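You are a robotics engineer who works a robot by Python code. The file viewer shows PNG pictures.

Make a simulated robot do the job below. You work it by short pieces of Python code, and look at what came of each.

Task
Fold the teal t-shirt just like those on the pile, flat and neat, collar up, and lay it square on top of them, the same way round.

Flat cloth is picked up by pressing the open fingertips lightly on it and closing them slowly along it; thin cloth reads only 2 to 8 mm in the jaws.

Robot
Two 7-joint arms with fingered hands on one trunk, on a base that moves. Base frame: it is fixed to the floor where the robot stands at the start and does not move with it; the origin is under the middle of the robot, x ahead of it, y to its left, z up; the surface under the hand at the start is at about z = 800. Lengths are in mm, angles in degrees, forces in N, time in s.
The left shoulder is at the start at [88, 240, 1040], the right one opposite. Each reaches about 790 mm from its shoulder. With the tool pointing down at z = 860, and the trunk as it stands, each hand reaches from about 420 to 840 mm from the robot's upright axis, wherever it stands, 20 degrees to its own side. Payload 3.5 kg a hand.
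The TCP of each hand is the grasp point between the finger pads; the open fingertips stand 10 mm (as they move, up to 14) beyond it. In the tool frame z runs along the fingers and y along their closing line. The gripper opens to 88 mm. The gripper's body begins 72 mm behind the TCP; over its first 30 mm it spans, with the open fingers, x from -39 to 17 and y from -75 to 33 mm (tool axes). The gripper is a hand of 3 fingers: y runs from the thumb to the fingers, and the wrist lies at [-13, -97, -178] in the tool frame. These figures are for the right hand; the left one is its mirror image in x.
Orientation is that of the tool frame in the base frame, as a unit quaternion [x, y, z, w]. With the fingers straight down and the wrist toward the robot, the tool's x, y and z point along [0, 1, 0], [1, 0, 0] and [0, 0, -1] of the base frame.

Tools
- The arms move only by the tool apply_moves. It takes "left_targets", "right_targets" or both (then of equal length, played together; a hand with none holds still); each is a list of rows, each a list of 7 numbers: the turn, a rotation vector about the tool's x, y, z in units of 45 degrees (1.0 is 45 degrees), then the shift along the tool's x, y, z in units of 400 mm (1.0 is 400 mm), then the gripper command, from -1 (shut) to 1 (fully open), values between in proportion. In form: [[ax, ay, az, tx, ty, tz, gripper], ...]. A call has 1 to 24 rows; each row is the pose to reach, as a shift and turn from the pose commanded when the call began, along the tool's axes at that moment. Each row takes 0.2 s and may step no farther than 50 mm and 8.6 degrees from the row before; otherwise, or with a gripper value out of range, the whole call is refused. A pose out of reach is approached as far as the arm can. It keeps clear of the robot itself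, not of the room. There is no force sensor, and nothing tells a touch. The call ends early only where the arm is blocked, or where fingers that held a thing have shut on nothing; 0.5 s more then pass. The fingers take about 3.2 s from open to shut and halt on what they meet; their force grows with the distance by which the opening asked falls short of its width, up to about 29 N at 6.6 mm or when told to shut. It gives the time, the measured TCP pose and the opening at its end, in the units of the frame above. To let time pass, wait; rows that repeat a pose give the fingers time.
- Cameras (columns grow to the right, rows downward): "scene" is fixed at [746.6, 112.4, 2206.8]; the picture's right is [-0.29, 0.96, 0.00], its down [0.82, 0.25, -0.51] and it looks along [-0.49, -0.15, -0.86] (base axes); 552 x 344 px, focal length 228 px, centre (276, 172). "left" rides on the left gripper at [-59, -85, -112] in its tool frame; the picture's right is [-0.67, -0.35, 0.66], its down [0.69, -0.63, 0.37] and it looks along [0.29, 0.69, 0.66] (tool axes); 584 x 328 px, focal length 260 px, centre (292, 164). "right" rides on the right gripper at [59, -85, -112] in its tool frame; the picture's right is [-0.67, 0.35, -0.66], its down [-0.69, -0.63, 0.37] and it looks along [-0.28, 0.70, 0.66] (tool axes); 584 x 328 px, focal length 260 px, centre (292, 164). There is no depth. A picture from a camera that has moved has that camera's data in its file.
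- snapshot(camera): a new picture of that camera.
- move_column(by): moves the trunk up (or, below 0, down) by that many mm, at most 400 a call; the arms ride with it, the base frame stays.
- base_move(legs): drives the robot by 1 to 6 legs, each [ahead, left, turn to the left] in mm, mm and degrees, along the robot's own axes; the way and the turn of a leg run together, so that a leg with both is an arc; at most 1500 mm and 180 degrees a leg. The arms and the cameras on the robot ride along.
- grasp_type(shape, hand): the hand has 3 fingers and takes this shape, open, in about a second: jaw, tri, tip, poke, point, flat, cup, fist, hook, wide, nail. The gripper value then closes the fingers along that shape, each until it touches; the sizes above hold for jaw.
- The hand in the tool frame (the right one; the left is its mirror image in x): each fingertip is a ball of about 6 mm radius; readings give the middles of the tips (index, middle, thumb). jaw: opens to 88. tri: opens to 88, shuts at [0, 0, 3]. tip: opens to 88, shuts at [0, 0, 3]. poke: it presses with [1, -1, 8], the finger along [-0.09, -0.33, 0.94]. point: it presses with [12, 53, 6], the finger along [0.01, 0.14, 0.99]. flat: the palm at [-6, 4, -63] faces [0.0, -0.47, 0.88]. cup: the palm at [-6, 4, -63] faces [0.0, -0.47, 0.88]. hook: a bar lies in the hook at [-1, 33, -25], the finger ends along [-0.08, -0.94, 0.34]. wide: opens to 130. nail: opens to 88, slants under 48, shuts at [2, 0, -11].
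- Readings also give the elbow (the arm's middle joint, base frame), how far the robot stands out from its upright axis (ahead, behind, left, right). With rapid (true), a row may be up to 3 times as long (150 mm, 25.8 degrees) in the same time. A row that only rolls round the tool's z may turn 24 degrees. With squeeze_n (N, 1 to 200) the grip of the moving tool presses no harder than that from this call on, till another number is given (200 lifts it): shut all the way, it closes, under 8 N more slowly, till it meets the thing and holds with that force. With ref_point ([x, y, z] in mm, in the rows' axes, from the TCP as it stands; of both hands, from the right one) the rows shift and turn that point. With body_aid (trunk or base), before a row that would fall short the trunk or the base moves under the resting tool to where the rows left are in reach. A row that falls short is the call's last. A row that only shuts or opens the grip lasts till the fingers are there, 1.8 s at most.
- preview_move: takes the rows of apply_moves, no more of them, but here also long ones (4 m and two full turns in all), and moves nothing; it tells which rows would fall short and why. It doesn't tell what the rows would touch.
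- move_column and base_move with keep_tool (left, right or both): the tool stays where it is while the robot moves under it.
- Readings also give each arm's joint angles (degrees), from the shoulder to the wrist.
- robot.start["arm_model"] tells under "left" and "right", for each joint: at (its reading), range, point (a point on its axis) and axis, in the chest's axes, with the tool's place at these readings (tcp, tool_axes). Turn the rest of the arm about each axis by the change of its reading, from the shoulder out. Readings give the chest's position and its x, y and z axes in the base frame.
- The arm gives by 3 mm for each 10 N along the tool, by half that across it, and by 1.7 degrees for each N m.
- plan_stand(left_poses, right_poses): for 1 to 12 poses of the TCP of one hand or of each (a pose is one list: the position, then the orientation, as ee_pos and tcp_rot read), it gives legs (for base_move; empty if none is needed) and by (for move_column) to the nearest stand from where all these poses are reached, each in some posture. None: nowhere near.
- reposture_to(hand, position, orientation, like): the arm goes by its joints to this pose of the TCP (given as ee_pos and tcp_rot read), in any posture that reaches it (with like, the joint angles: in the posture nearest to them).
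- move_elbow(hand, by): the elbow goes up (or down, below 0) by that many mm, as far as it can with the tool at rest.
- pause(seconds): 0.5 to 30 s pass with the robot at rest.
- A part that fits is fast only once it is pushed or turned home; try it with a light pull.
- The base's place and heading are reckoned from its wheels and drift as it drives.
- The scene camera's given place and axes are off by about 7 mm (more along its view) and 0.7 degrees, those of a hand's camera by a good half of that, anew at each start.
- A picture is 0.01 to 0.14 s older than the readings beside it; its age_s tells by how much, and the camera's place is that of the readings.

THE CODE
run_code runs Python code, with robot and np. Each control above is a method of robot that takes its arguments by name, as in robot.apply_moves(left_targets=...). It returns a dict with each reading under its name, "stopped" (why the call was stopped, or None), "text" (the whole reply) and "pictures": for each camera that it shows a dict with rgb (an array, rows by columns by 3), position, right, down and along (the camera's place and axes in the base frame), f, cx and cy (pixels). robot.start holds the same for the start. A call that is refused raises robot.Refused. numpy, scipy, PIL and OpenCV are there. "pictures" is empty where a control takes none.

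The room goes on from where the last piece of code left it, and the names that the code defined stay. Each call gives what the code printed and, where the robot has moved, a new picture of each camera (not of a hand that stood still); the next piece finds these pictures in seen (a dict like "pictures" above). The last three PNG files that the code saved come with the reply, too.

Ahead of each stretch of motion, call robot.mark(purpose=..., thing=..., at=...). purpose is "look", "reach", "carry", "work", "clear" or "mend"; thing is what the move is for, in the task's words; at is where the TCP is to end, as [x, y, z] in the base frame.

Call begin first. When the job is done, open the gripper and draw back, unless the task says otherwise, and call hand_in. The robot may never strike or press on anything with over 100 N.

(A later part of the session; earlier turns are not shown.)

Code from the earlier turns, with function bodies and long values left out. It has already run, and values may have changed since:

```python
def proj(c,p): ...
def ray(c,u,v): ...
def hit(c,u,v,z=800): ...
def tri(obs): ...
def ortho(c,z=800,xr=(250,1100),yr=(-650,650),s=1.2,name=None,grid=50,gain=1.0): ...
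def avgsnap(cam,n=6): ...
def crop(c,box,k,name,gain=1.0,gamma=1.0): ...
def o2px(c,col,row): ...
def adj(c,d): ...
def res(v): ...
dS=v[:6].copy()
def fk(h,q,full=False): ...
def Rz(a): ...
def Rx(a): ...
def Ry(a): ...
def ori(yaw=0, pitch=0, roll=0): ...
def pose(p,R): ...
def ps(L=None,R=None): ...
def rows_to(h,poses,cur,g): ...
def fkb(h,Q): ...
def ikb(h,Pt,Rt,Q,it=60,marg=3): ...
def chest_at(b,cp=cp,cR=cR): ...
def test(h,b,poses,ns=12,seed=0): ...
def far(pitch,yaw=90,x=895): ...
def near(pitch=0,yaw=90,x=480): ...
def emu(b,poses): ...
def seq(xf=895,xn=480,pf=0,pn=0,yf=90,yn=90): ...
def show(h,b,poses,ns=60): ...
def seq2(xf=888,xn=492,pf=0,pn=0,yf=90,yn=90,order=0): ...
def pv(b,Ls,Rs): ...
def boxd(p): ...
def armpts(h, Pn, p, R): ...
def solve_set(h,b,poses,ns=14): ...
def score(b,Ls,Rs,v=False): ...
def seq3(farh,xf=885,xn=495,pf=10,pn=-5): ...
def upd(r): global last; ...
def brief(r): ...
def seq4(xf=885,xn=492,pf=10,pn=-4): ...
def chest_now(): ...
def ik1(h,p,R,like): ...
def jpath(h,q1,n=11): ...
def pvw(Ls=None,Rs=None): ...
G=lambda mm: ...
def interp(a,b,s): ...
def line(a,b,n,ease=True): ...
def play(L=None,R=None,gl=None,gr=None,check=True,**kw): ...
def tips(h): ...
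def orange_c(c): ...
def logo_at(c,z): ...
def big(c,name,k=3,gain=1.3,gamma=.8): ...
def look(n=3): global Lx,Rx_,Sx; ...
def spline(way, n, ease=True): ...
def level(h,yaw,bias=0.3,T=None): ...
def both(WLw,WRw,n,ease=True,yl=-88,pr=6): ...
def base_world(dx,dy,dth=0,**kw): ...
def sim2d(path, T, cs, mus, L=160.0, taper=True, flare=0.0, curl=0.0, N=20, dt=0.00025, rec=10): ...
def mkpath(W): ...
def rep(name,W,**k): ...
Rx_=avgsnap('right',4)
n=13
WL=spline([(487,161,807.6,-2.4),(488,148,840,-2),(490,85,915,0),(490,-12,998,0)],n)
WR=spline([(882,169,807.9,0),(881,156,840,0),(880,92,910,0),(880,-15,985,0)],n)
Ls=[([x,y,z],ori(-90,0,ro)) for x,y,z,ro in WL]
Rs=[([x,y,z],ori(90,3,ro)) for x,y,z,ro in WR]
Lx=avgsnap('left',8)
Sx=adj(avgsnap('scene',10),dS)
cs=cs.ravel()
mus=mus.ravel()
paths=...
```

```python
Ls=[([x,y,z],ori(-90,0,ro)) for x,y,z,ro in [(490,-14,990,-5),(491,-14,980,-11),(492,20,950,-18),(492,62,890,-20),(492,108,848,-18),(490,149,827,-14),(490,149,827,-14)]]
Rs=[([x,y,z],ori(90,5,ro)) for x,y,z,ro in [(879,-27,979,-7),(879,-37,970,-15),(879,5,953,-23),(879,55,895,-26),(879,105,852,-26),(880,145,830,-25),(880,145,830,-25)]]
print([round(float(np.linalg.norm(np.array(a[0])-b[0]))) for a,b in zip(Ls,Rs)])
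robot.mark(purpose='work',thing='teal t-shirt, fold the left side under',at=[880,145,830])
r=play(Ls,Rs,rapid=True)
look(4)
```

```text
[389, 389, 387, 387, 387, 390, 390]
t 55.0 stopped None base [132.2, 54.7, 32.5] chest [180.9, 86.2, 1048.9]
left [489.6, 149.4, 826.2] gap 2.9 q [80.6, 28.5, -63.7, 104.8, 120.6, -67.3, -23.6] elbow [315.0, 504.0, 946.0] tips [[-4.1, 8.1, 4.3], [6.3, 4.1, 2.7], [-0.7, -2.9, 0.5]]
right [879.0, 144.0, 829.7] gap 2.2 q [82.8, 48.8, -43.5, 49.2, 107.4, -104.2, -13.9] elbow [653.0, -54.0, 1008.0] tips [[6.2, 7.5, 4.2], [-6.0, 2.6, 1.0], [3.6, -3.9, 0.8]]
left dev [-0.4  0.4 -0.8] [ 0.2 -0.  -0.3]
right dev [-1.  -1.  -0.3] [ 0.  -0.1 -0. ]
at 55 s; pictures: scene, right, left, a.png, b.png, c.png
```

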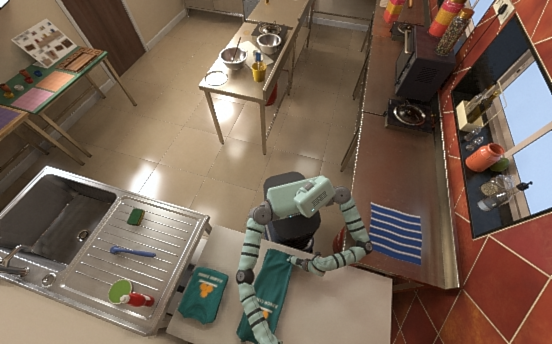

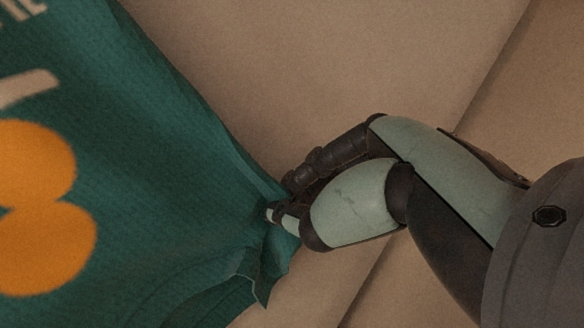

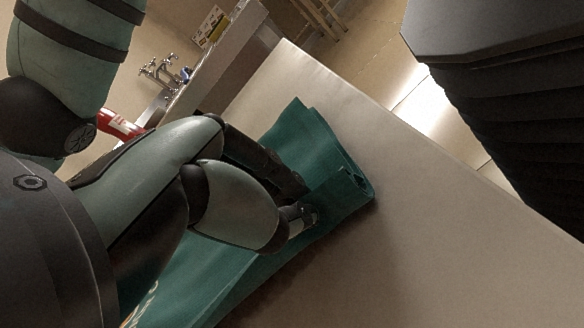

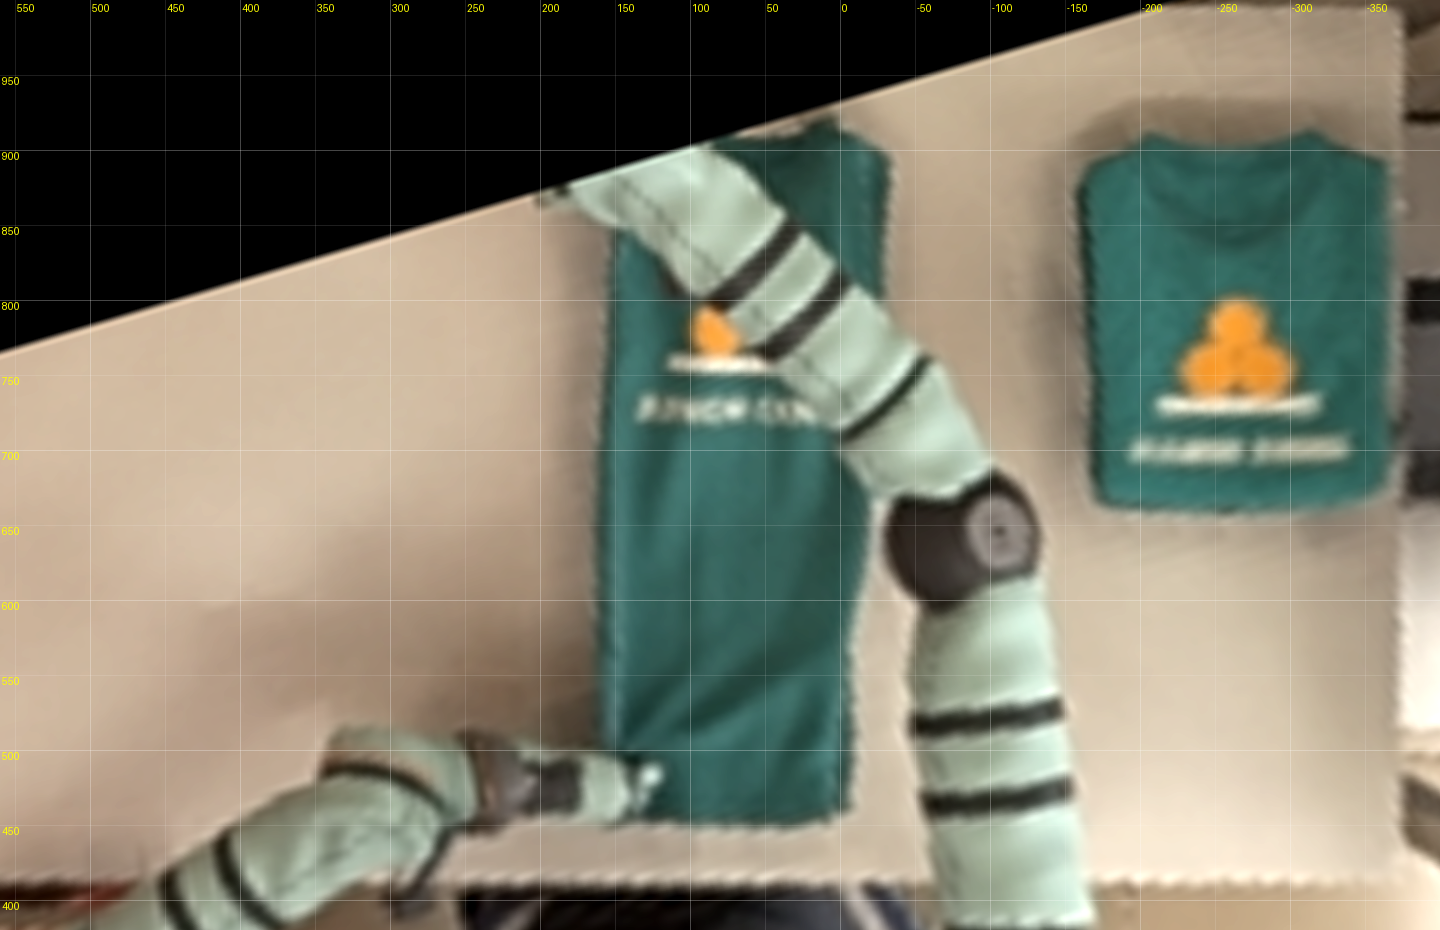

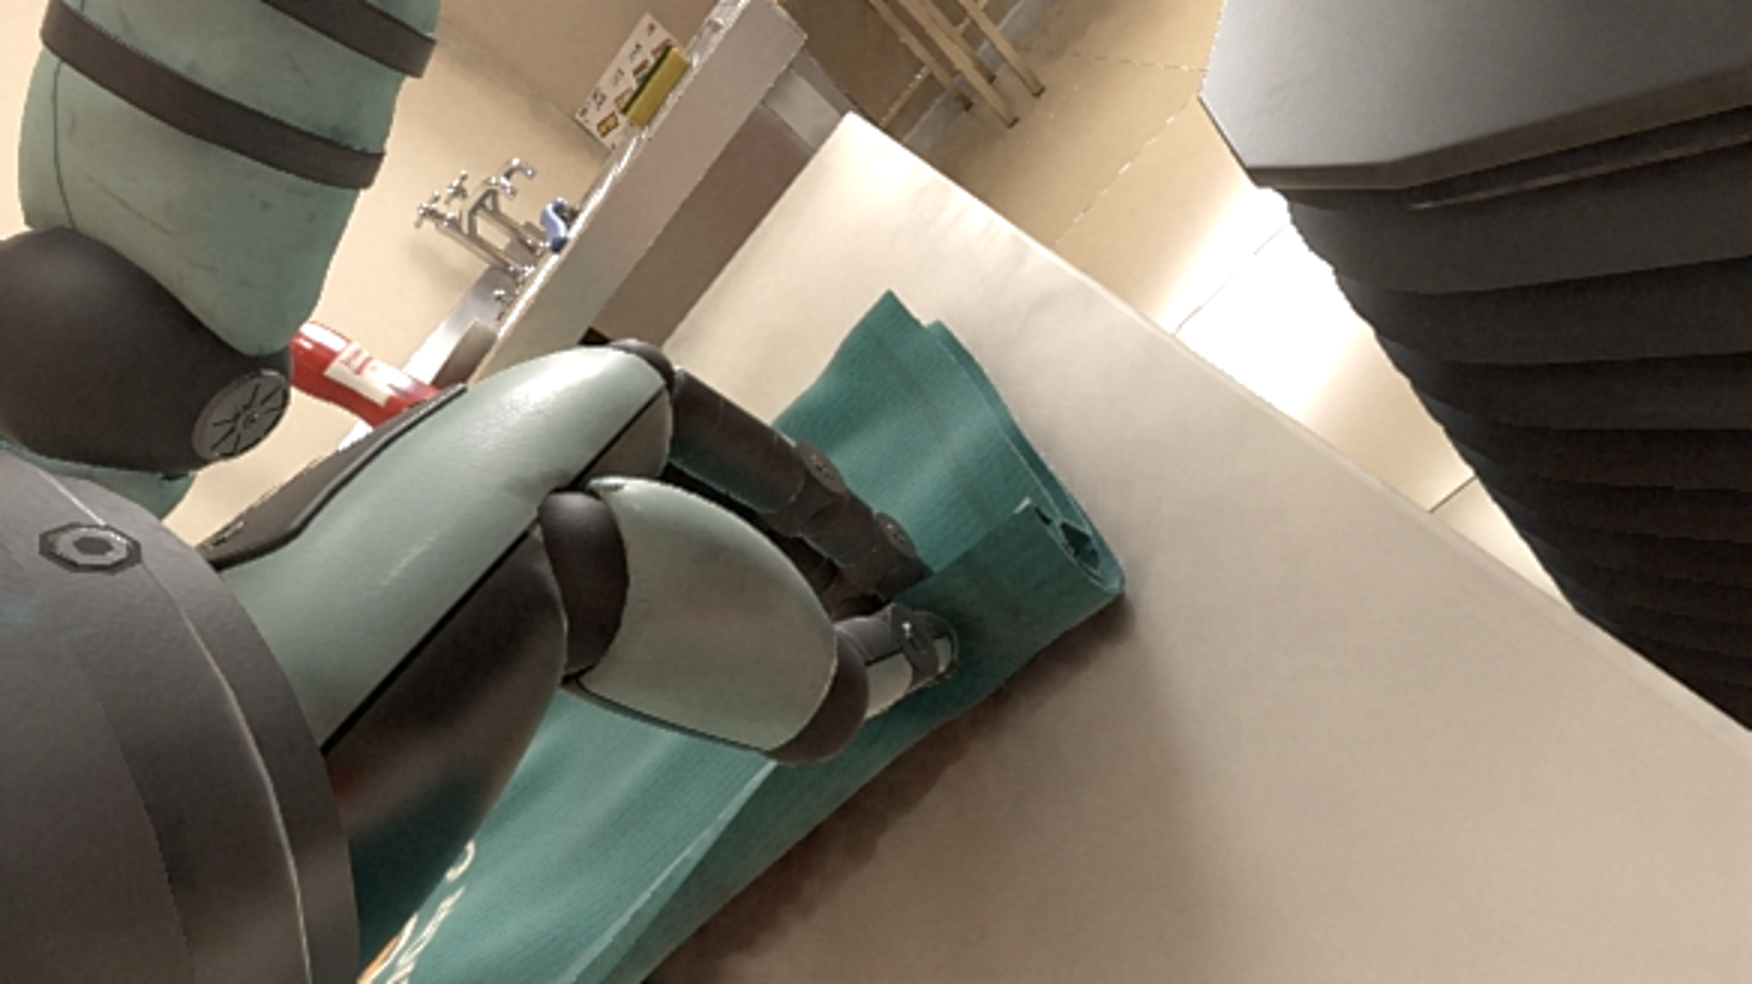

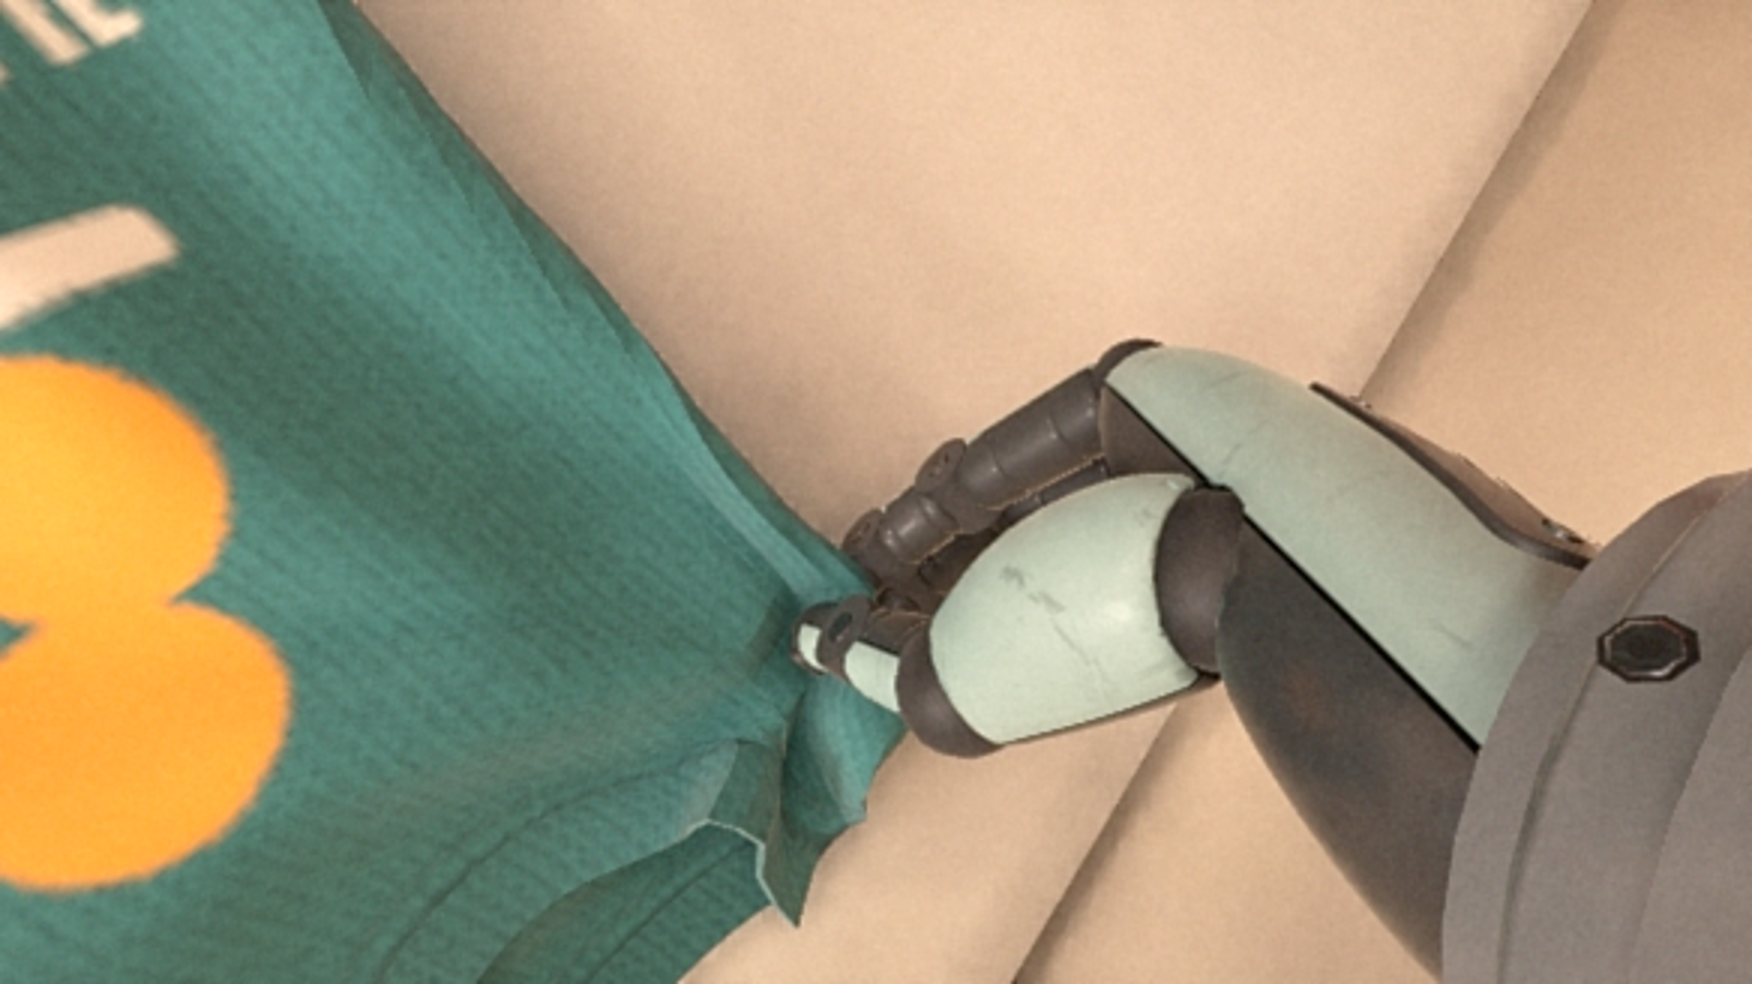

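```python
Lx=avgsnap('left',8); Sx=adj(avgsnap('scene',12),dS)
for nm,(u,v_) in {'corner':(890,290),'step':(938,320),'stepin':(925,325),'edge':(820,378),'edge2':(780,417)}.items():
    print(nm,[hit(Lx,u/3,v_/3,z).round() for z in (803,810,820,830,840)])
crop(Lx,(245,85,395,215),8,'b.png',1.6,.8)
ortho(Sx,z=812,xr=(420,950),yr=(-80,220),s=2.5,name='a.png',gain=2.0)
```

```text
corner [array([460., -43., 803.]), array([458., -24., 810.]), array([456.,   3., 820.]), array([453.,  30., 830.]), array([451.,  57., 840.])]
step [array([452.,  11., 803.]), array([451.,  27., 810.]), array([449.,  49., 820.]), array([447.,  71., 830.]), array([446.,  93., 840.])]
stepin [array([457.,   6., 803.]), array([455.,  22., 810.]), array([453.,  44., 820.]), array([451.,  67., 830.]), array([449.,  90., 840.])]
edge [array([505., -36., 803.]), array([500., -18., 810.]), array([494.,   9., 820.]), array([487.,  35., 830.]), array([481.,  61., 840.])]
edge2 [array([530., -41., 803.]), array([524., -22., 810.]), array([515.,   4., 820.]), array([507.,  31., 830.]), array([498.,  58., 840.])]
at 55 s; pictures: b.png, a.png
```

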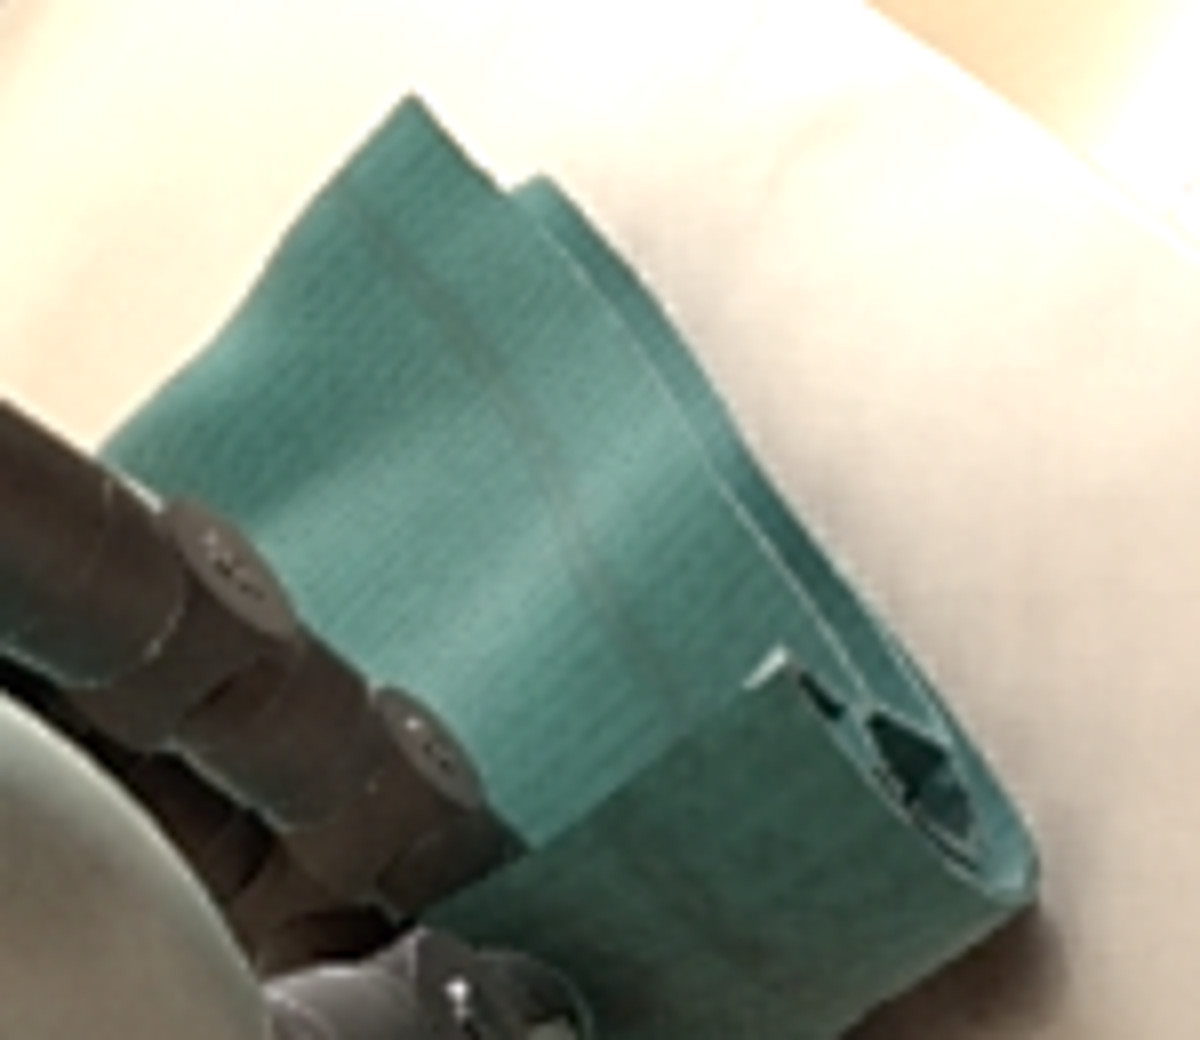

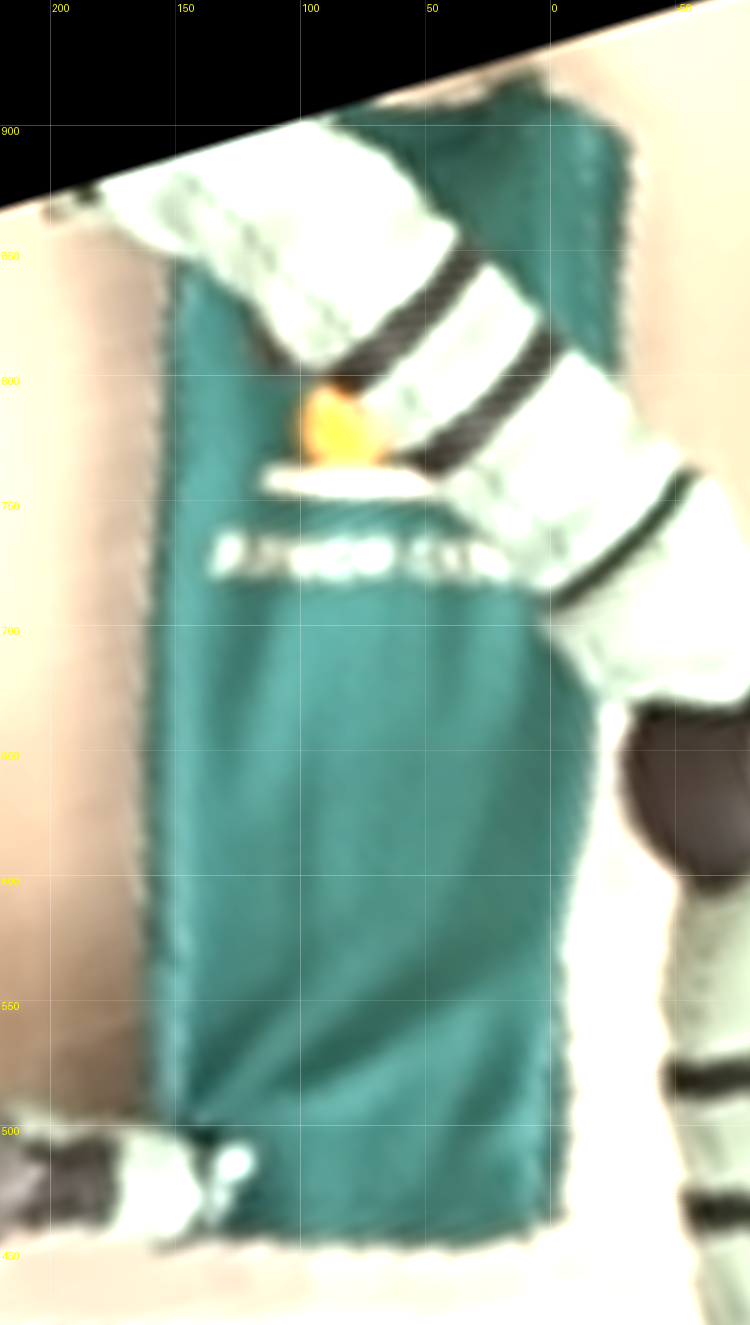

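```python
n=13
WL=spline([(490,149,827,-14),(491,128,865,-14),(491,62,945,-13),(491,-12,1036,-12)],n)
WR=spline([(880,145,830,-25),(880,125,862,-20),(880,58,932,-12),(880,-28,1008,-5)],n)
Ls=[([x,y,z],ori(-90,0,ro)) for x,y,z,ro in WL]; Rs=[([x,y,z],ori(90,5,ro)) for x,y,z,ro in WR]
print([round(float(np.linalg.norm(np.array(a[0])-b[0]))) for a,b in zip(Ls,Rs)])
print(pvw(Ls+[([491,-45,1000],ori(-90,0,-15))],Rs+[([880,-48,978],ori(90,5,-15))]))
robot.mark(purpose='mend',thing='teal t-shirt, hang out the pleat',at=[880,-28,1008])
r=play(Ls,Rs)
look(5); ortho(Sx,z=803,xr=(420,950),yr=(-100,180),s=2.5,name='a.png',gain=2.2)
```

```text
[390, 389, 389, 389, 389, 389, 389, 389, 389, 390, 390, 390, 390]
['every row is in reach']
t 58.3 stopped None base [132.3, 54.8, 32.5] chest [181.0, 85.2, 1048.9]
left [490.6, -13.0, 1034.4] gap 2.9 q [116.5, 9.1, -56.0, 89.3, 130.3, -69.0, 1.3] elbow [397.0, 375.0, 1109.0] tips [[-4.1, 8.1, 4.3], [6.3, 4.1, 2.7], [-0.7, -2.9, 0.5]]
right [878.5, -29.4, 1007.1] gap 2.0 q [76.7, 80.0, -26.5, 59.8, 141.7, -118.0, -16.7] elbow [628.0, -206.0, 1074.0] tips [[6.2, 7.5, 4.2], [-5.5, 1.9, 1.0], [3.8, -2.6, 0.9]]
left dev [-0.4 -1.  -1.6] [ 0.1  0.1 -0.1]
right dev [-1.5 -1.4 -0.9] [ 0.3  0.1 -0.1]
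at 60 s; pictures: scene, right, left, b.png, c.png, a.png
```

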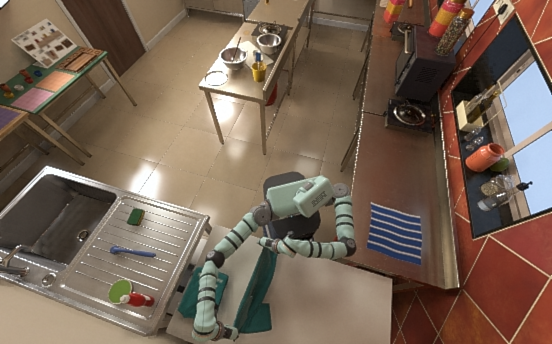

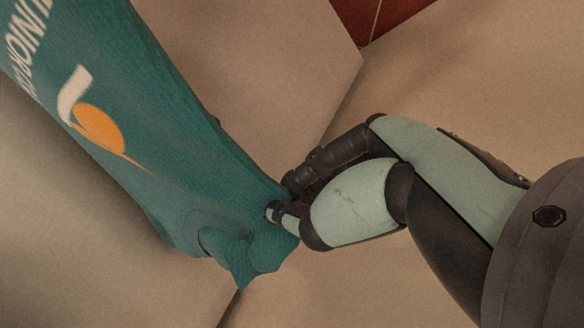

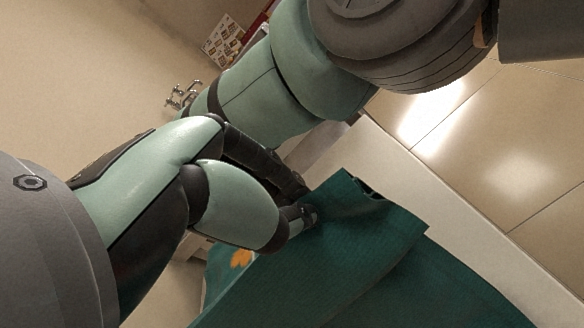

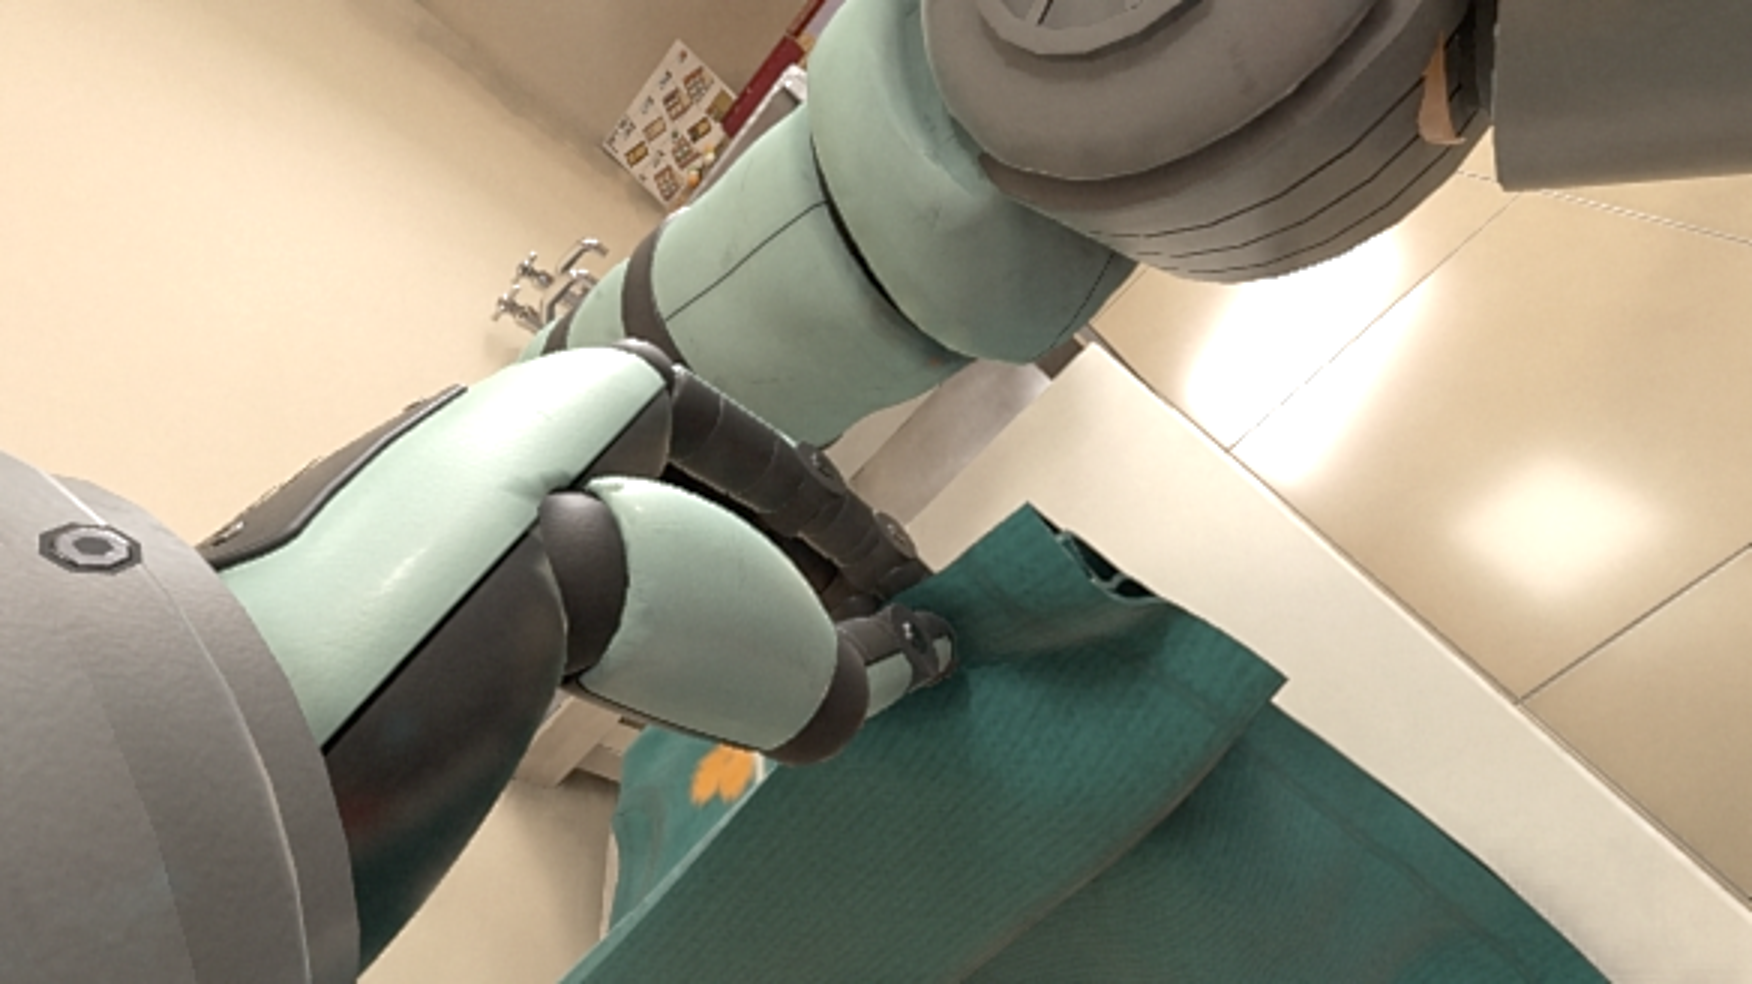

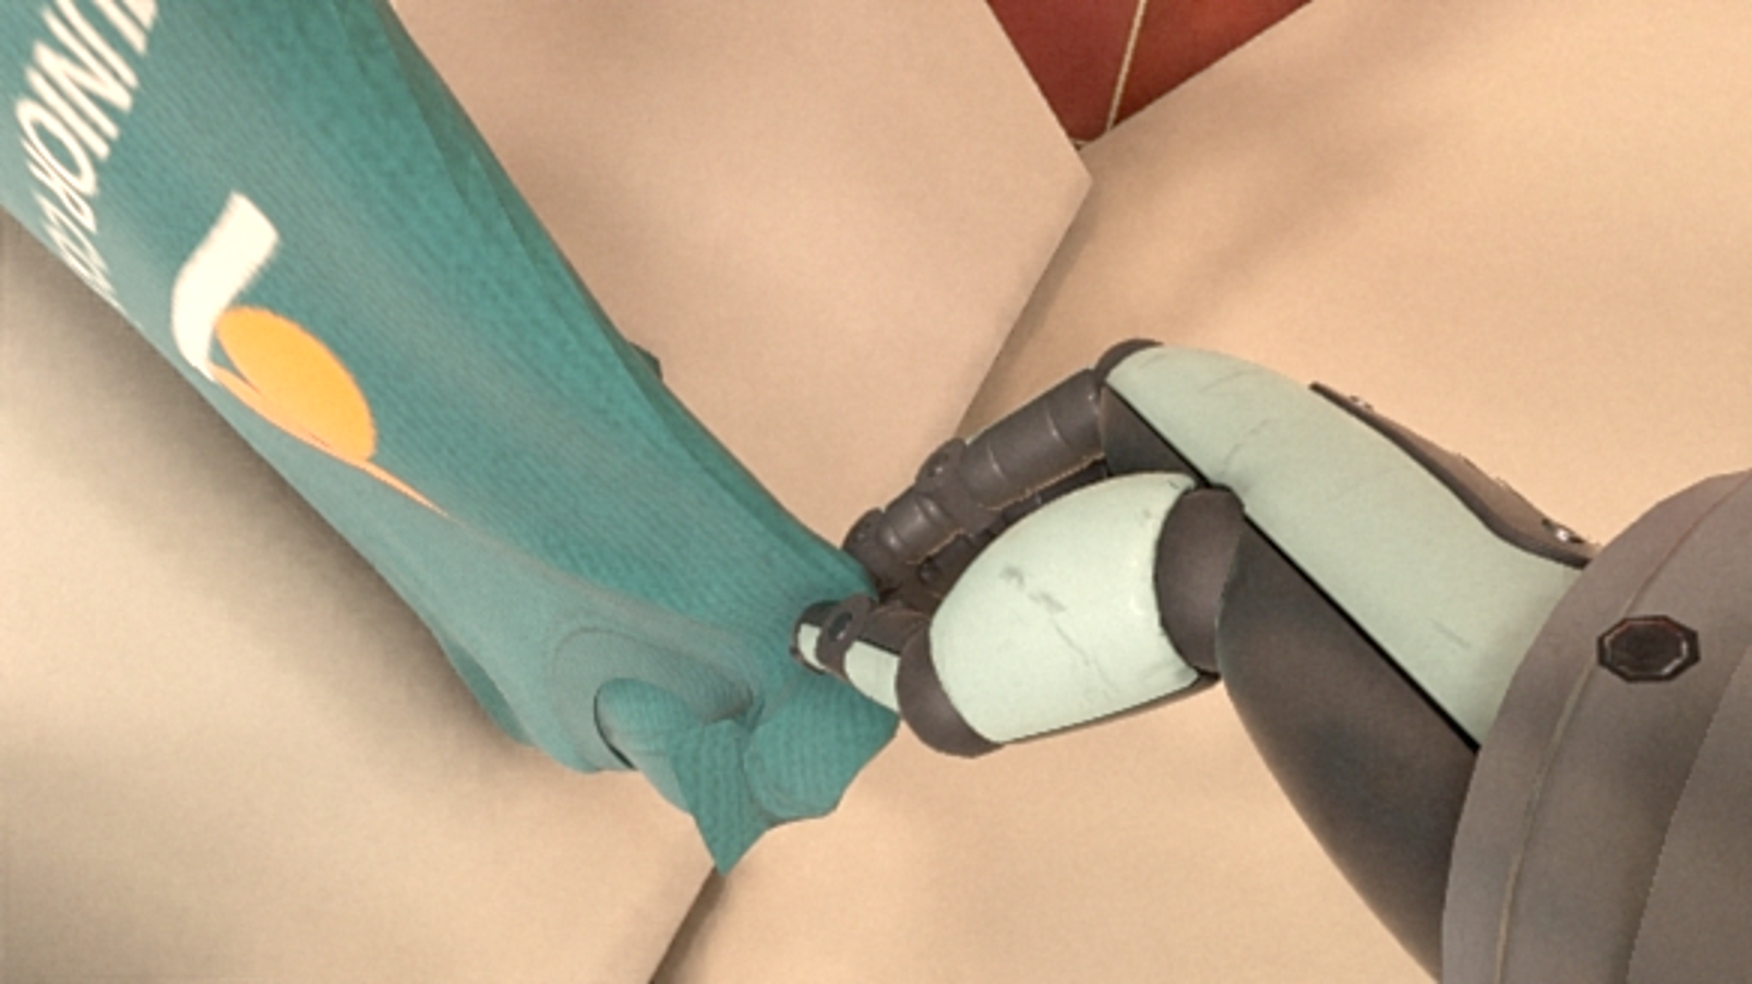

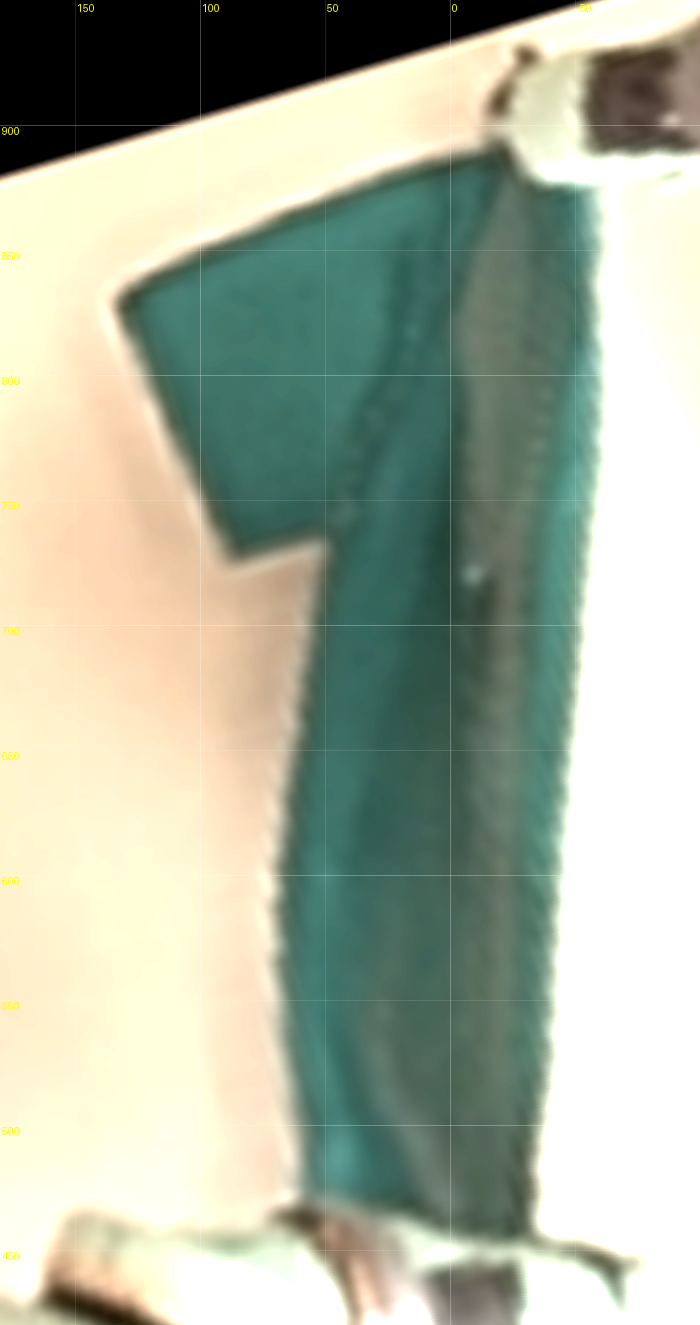

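```python
Ls=[([x,y,z],ori(-90,0,ro)) for x,y,z,ro in [(491,-18,1018,-13),(491,-24,995,-15),(492,17,957,-18),(492,70,897,-19),(492,119,850,-17),(490,157,827,-14),(490,157,827,-14)]]
Rs=[([x,y,z],ori(90,5,ro)) for x,y,z,ro in [(880,-33,1000,-11),(880,-36,988,-18),(879,7,957,-24),(879,60,899,-26),(879,109,853,-26),(880,148,830,-25),(880,148,830,-25)]]
robot.mark(purpose='work',thing='teal t-shirt, fold the left side under',at=[880,148,830])
r=play(Ls,Rs,rapid=True)
look(5)
```

```text
t 61.6 stopped None base [132.2, 54.7, 32.5] chest [180.8, 86.3, 1048.9]
left [489.8, 157.3, 826.1] gap 2.9 q [80.7, 29.9, -63.9, 105.1, 121.5, -66.9, -24.5] elbow [312.0, 510.0, 949.0] tips [[-4.1, 8.1, 4.3], [6.3, 4.1, 2.7], [-0.7, -2.9, 0.5]]
right [879.1, 147.2, 829.8] gap 0.0 q [82.5, 47.8, -41.7, 48.7, 105.8, -105.1, -13.7] elbow [652.0, -50.0, 1005.0] tips [[6.1, 7.9, 4.0], [-8.0, -1.4, 0.2], [3.2, -2.7, 1.0]]
left dev [-0.2  0.3 -0.9] [ 0.2 -0.1  0. ]
right dev [-0.9 -0.8 -0.2] [ 0.  -0.2 -0.1]
at 63 s; pictures: scene, right, left, a.png, b.png, c.png
```

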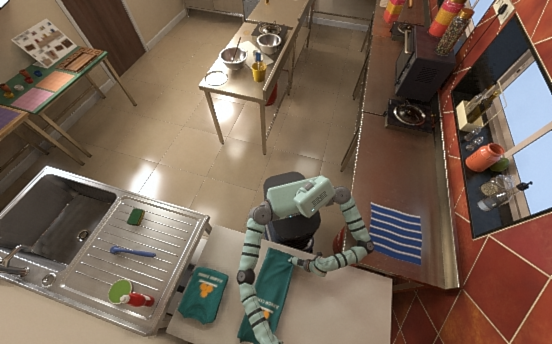

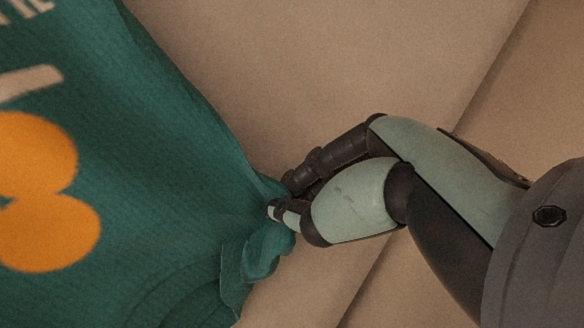

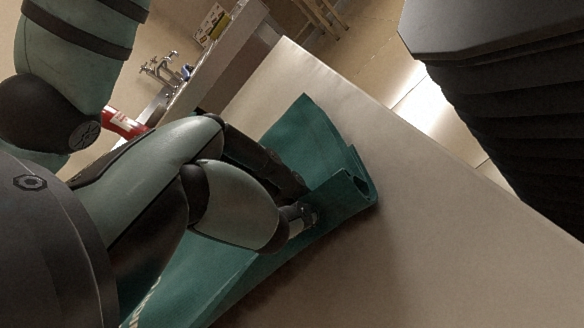

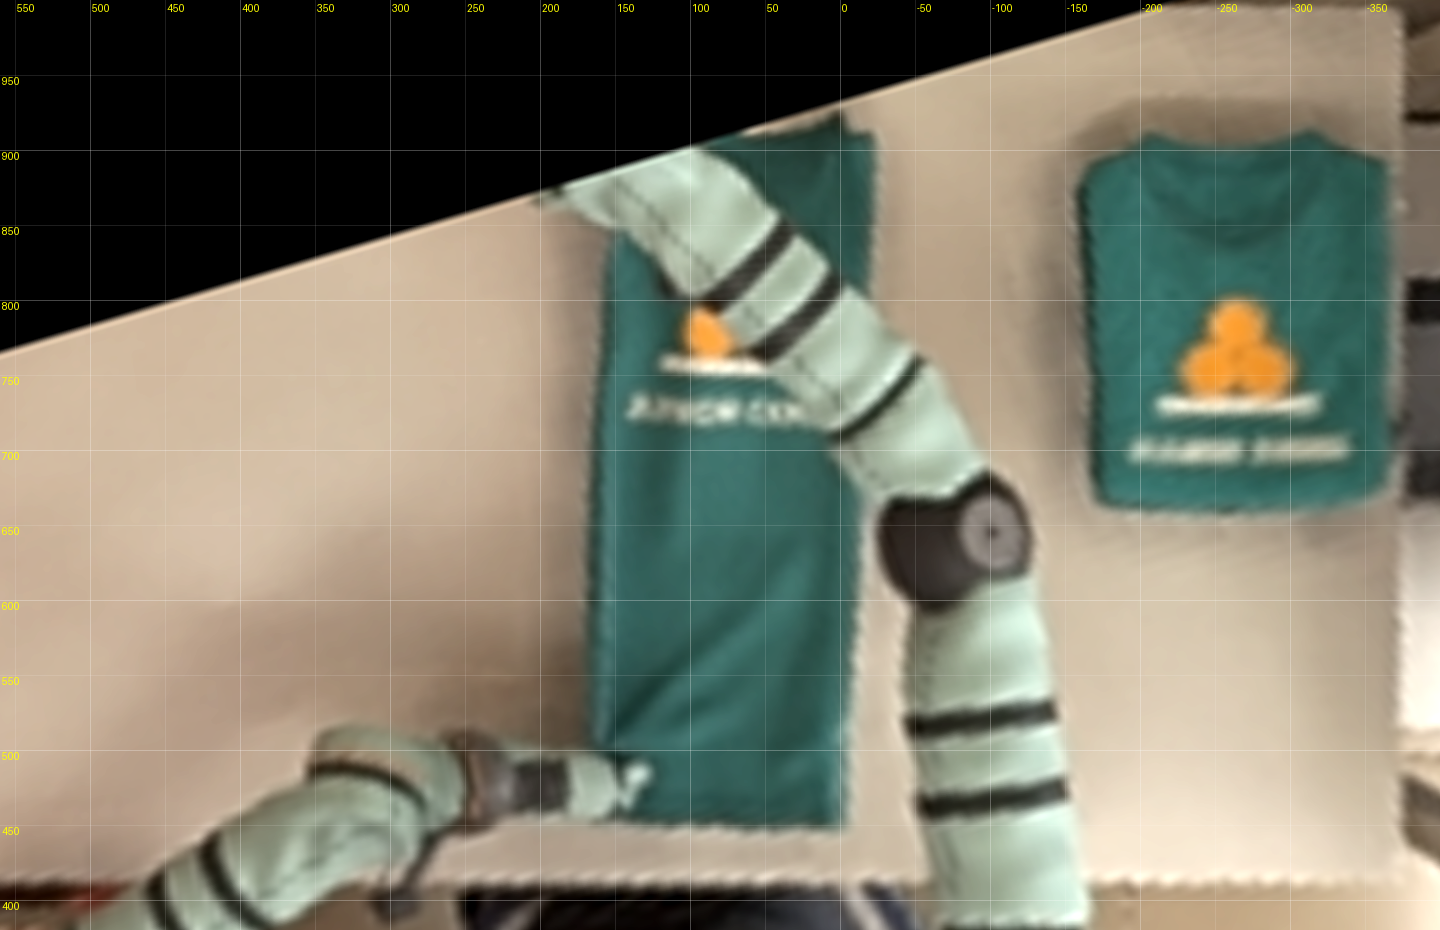

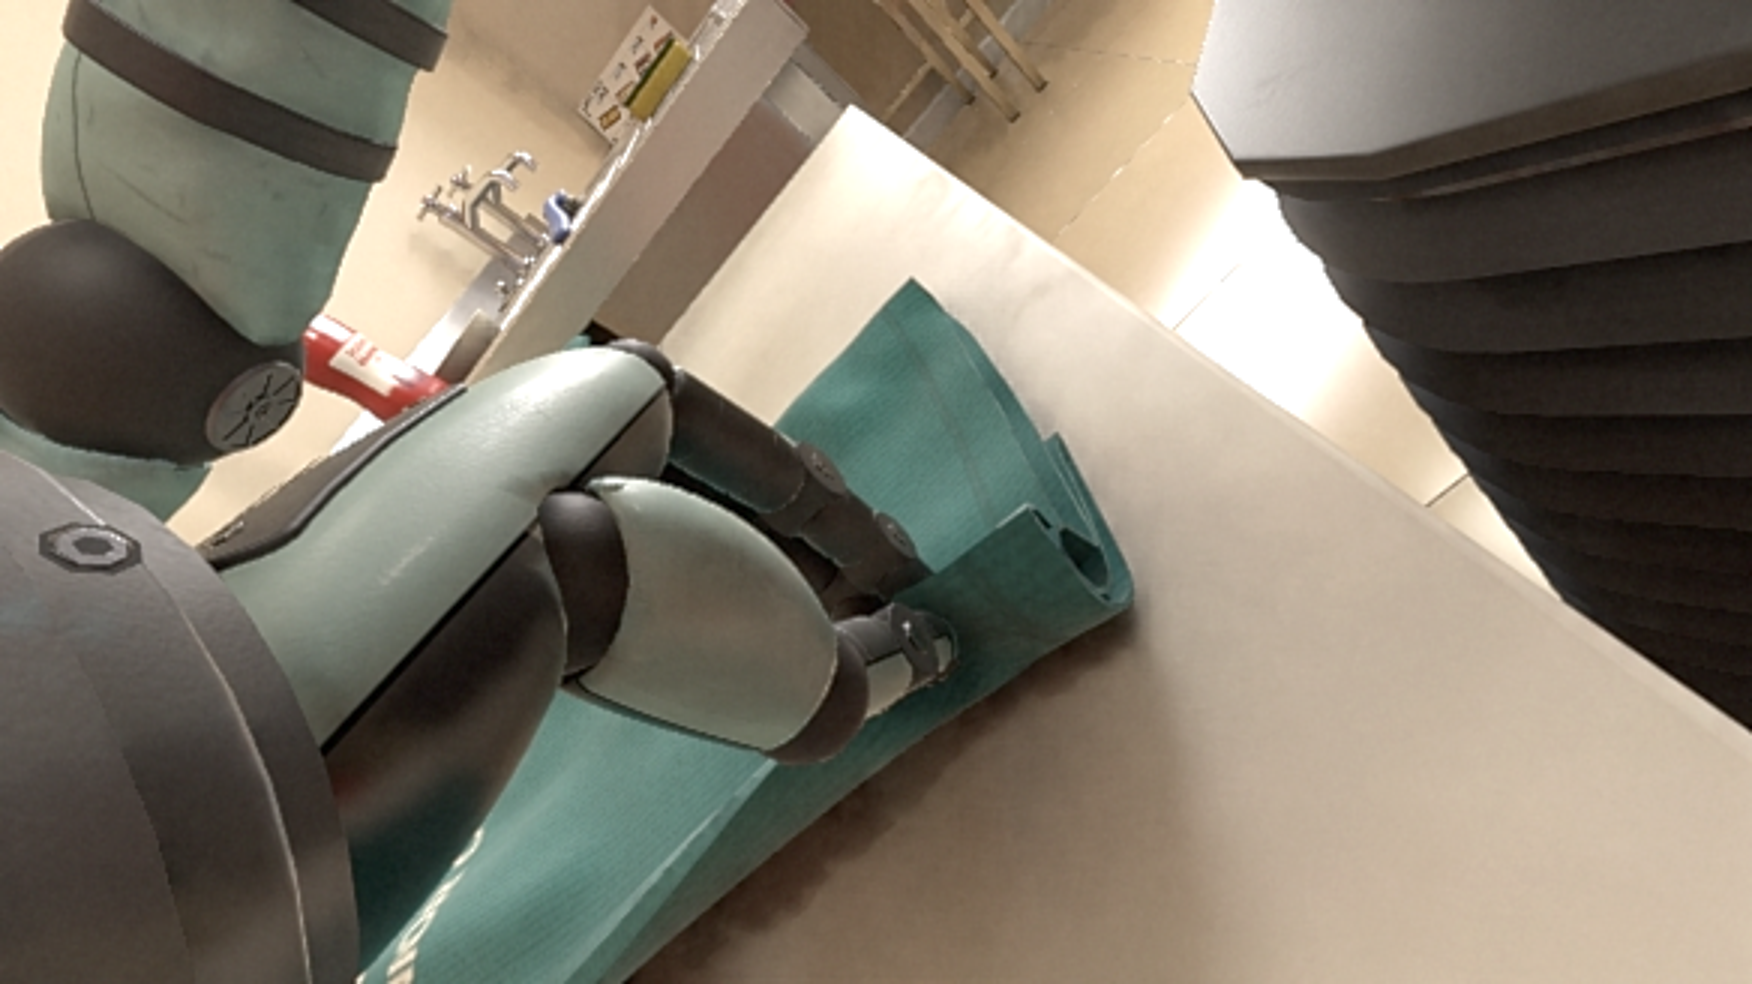

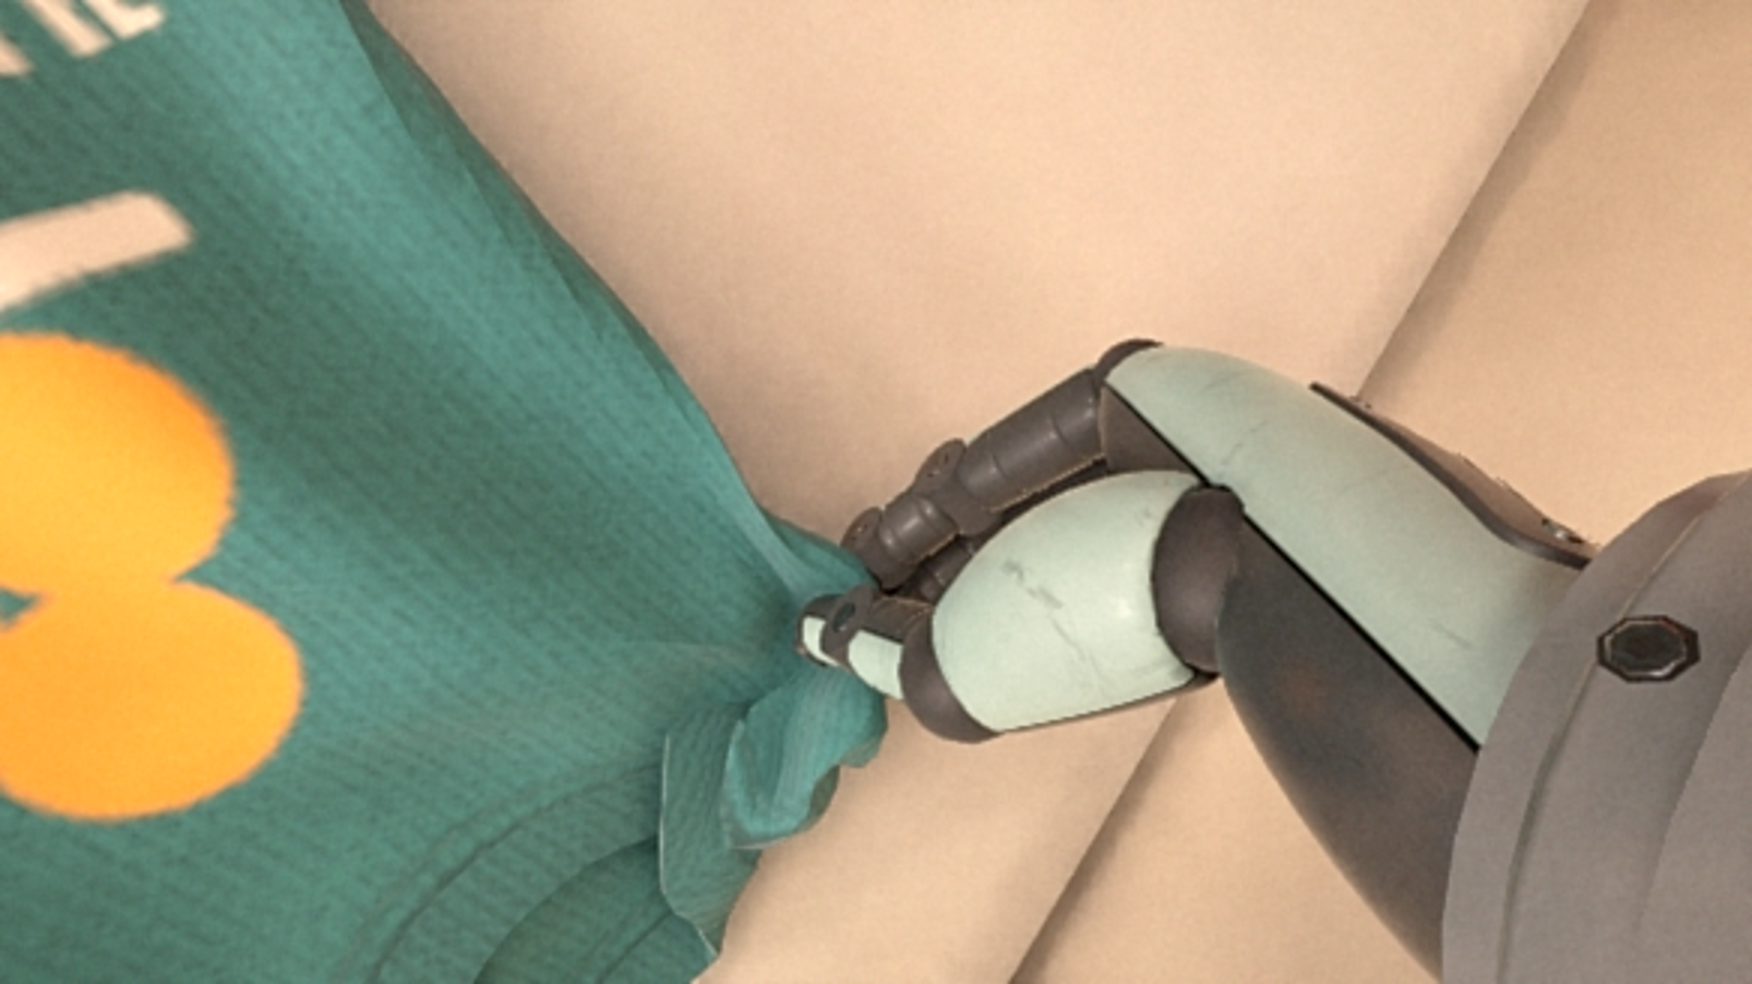

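```python
robot.mark(purpose='clear',thing='teal t-shirt',at=[860,120,930])
a=([490,160,826],ori(-90,0,-14)); b=([880,152,829],ori(90,5,-25))
Ls=[a]*2+line(a,([500,165,930],ori(-85,0,0)),5)
Rs=[b]*2+line(b,([862,110,935],ori(85,5,0)),5)
Rs[2]=([880,153,843],ori(90,5,-22)); Rs[3]=([878,147,868],ori(89,5,-16))
gs=[G(18),G(40)]+[G(56)]*5
r=play(Ls,Rs,gs,gs)
look(5)
```

```text
t 65.5 stopped None base [132.2, 54.8, 32.5] chest [180.9, 85.9, 1048.9]
left [499.9, 164.3, 929.1] gap 54.6 q [103.3, 31.8, -64.7, 105.1, 129.5, -75.6, -3.7] elbow [345.0, 499.0, 1069.0] tips [[-5.6, 33.0, 3.3], [8.9, 33.7, 3.8], [0.0, -34.2, 1.6]]
right [860.9, 109.2, 935.0] gap 55.9 q [69.3, 67.1, -24.2, 74.3, 120.1, -94.8, -8.7] elbow [642.0, -168.0, 1014.0] tips [[5.1, 33.4, 4.0], [-9.6, 33.4, 3.2], [0.0, -35.1, 3.5]]
left dev [-0.1 -0.7 -0.9] [ 0.3  0.1 -0.3]
right dev [-1.1 -0.8  0. ] [ 0.2 -0.4 -0.3]
at 65 s; pictures: scene, right, left, a.png, b.png, c.png
```

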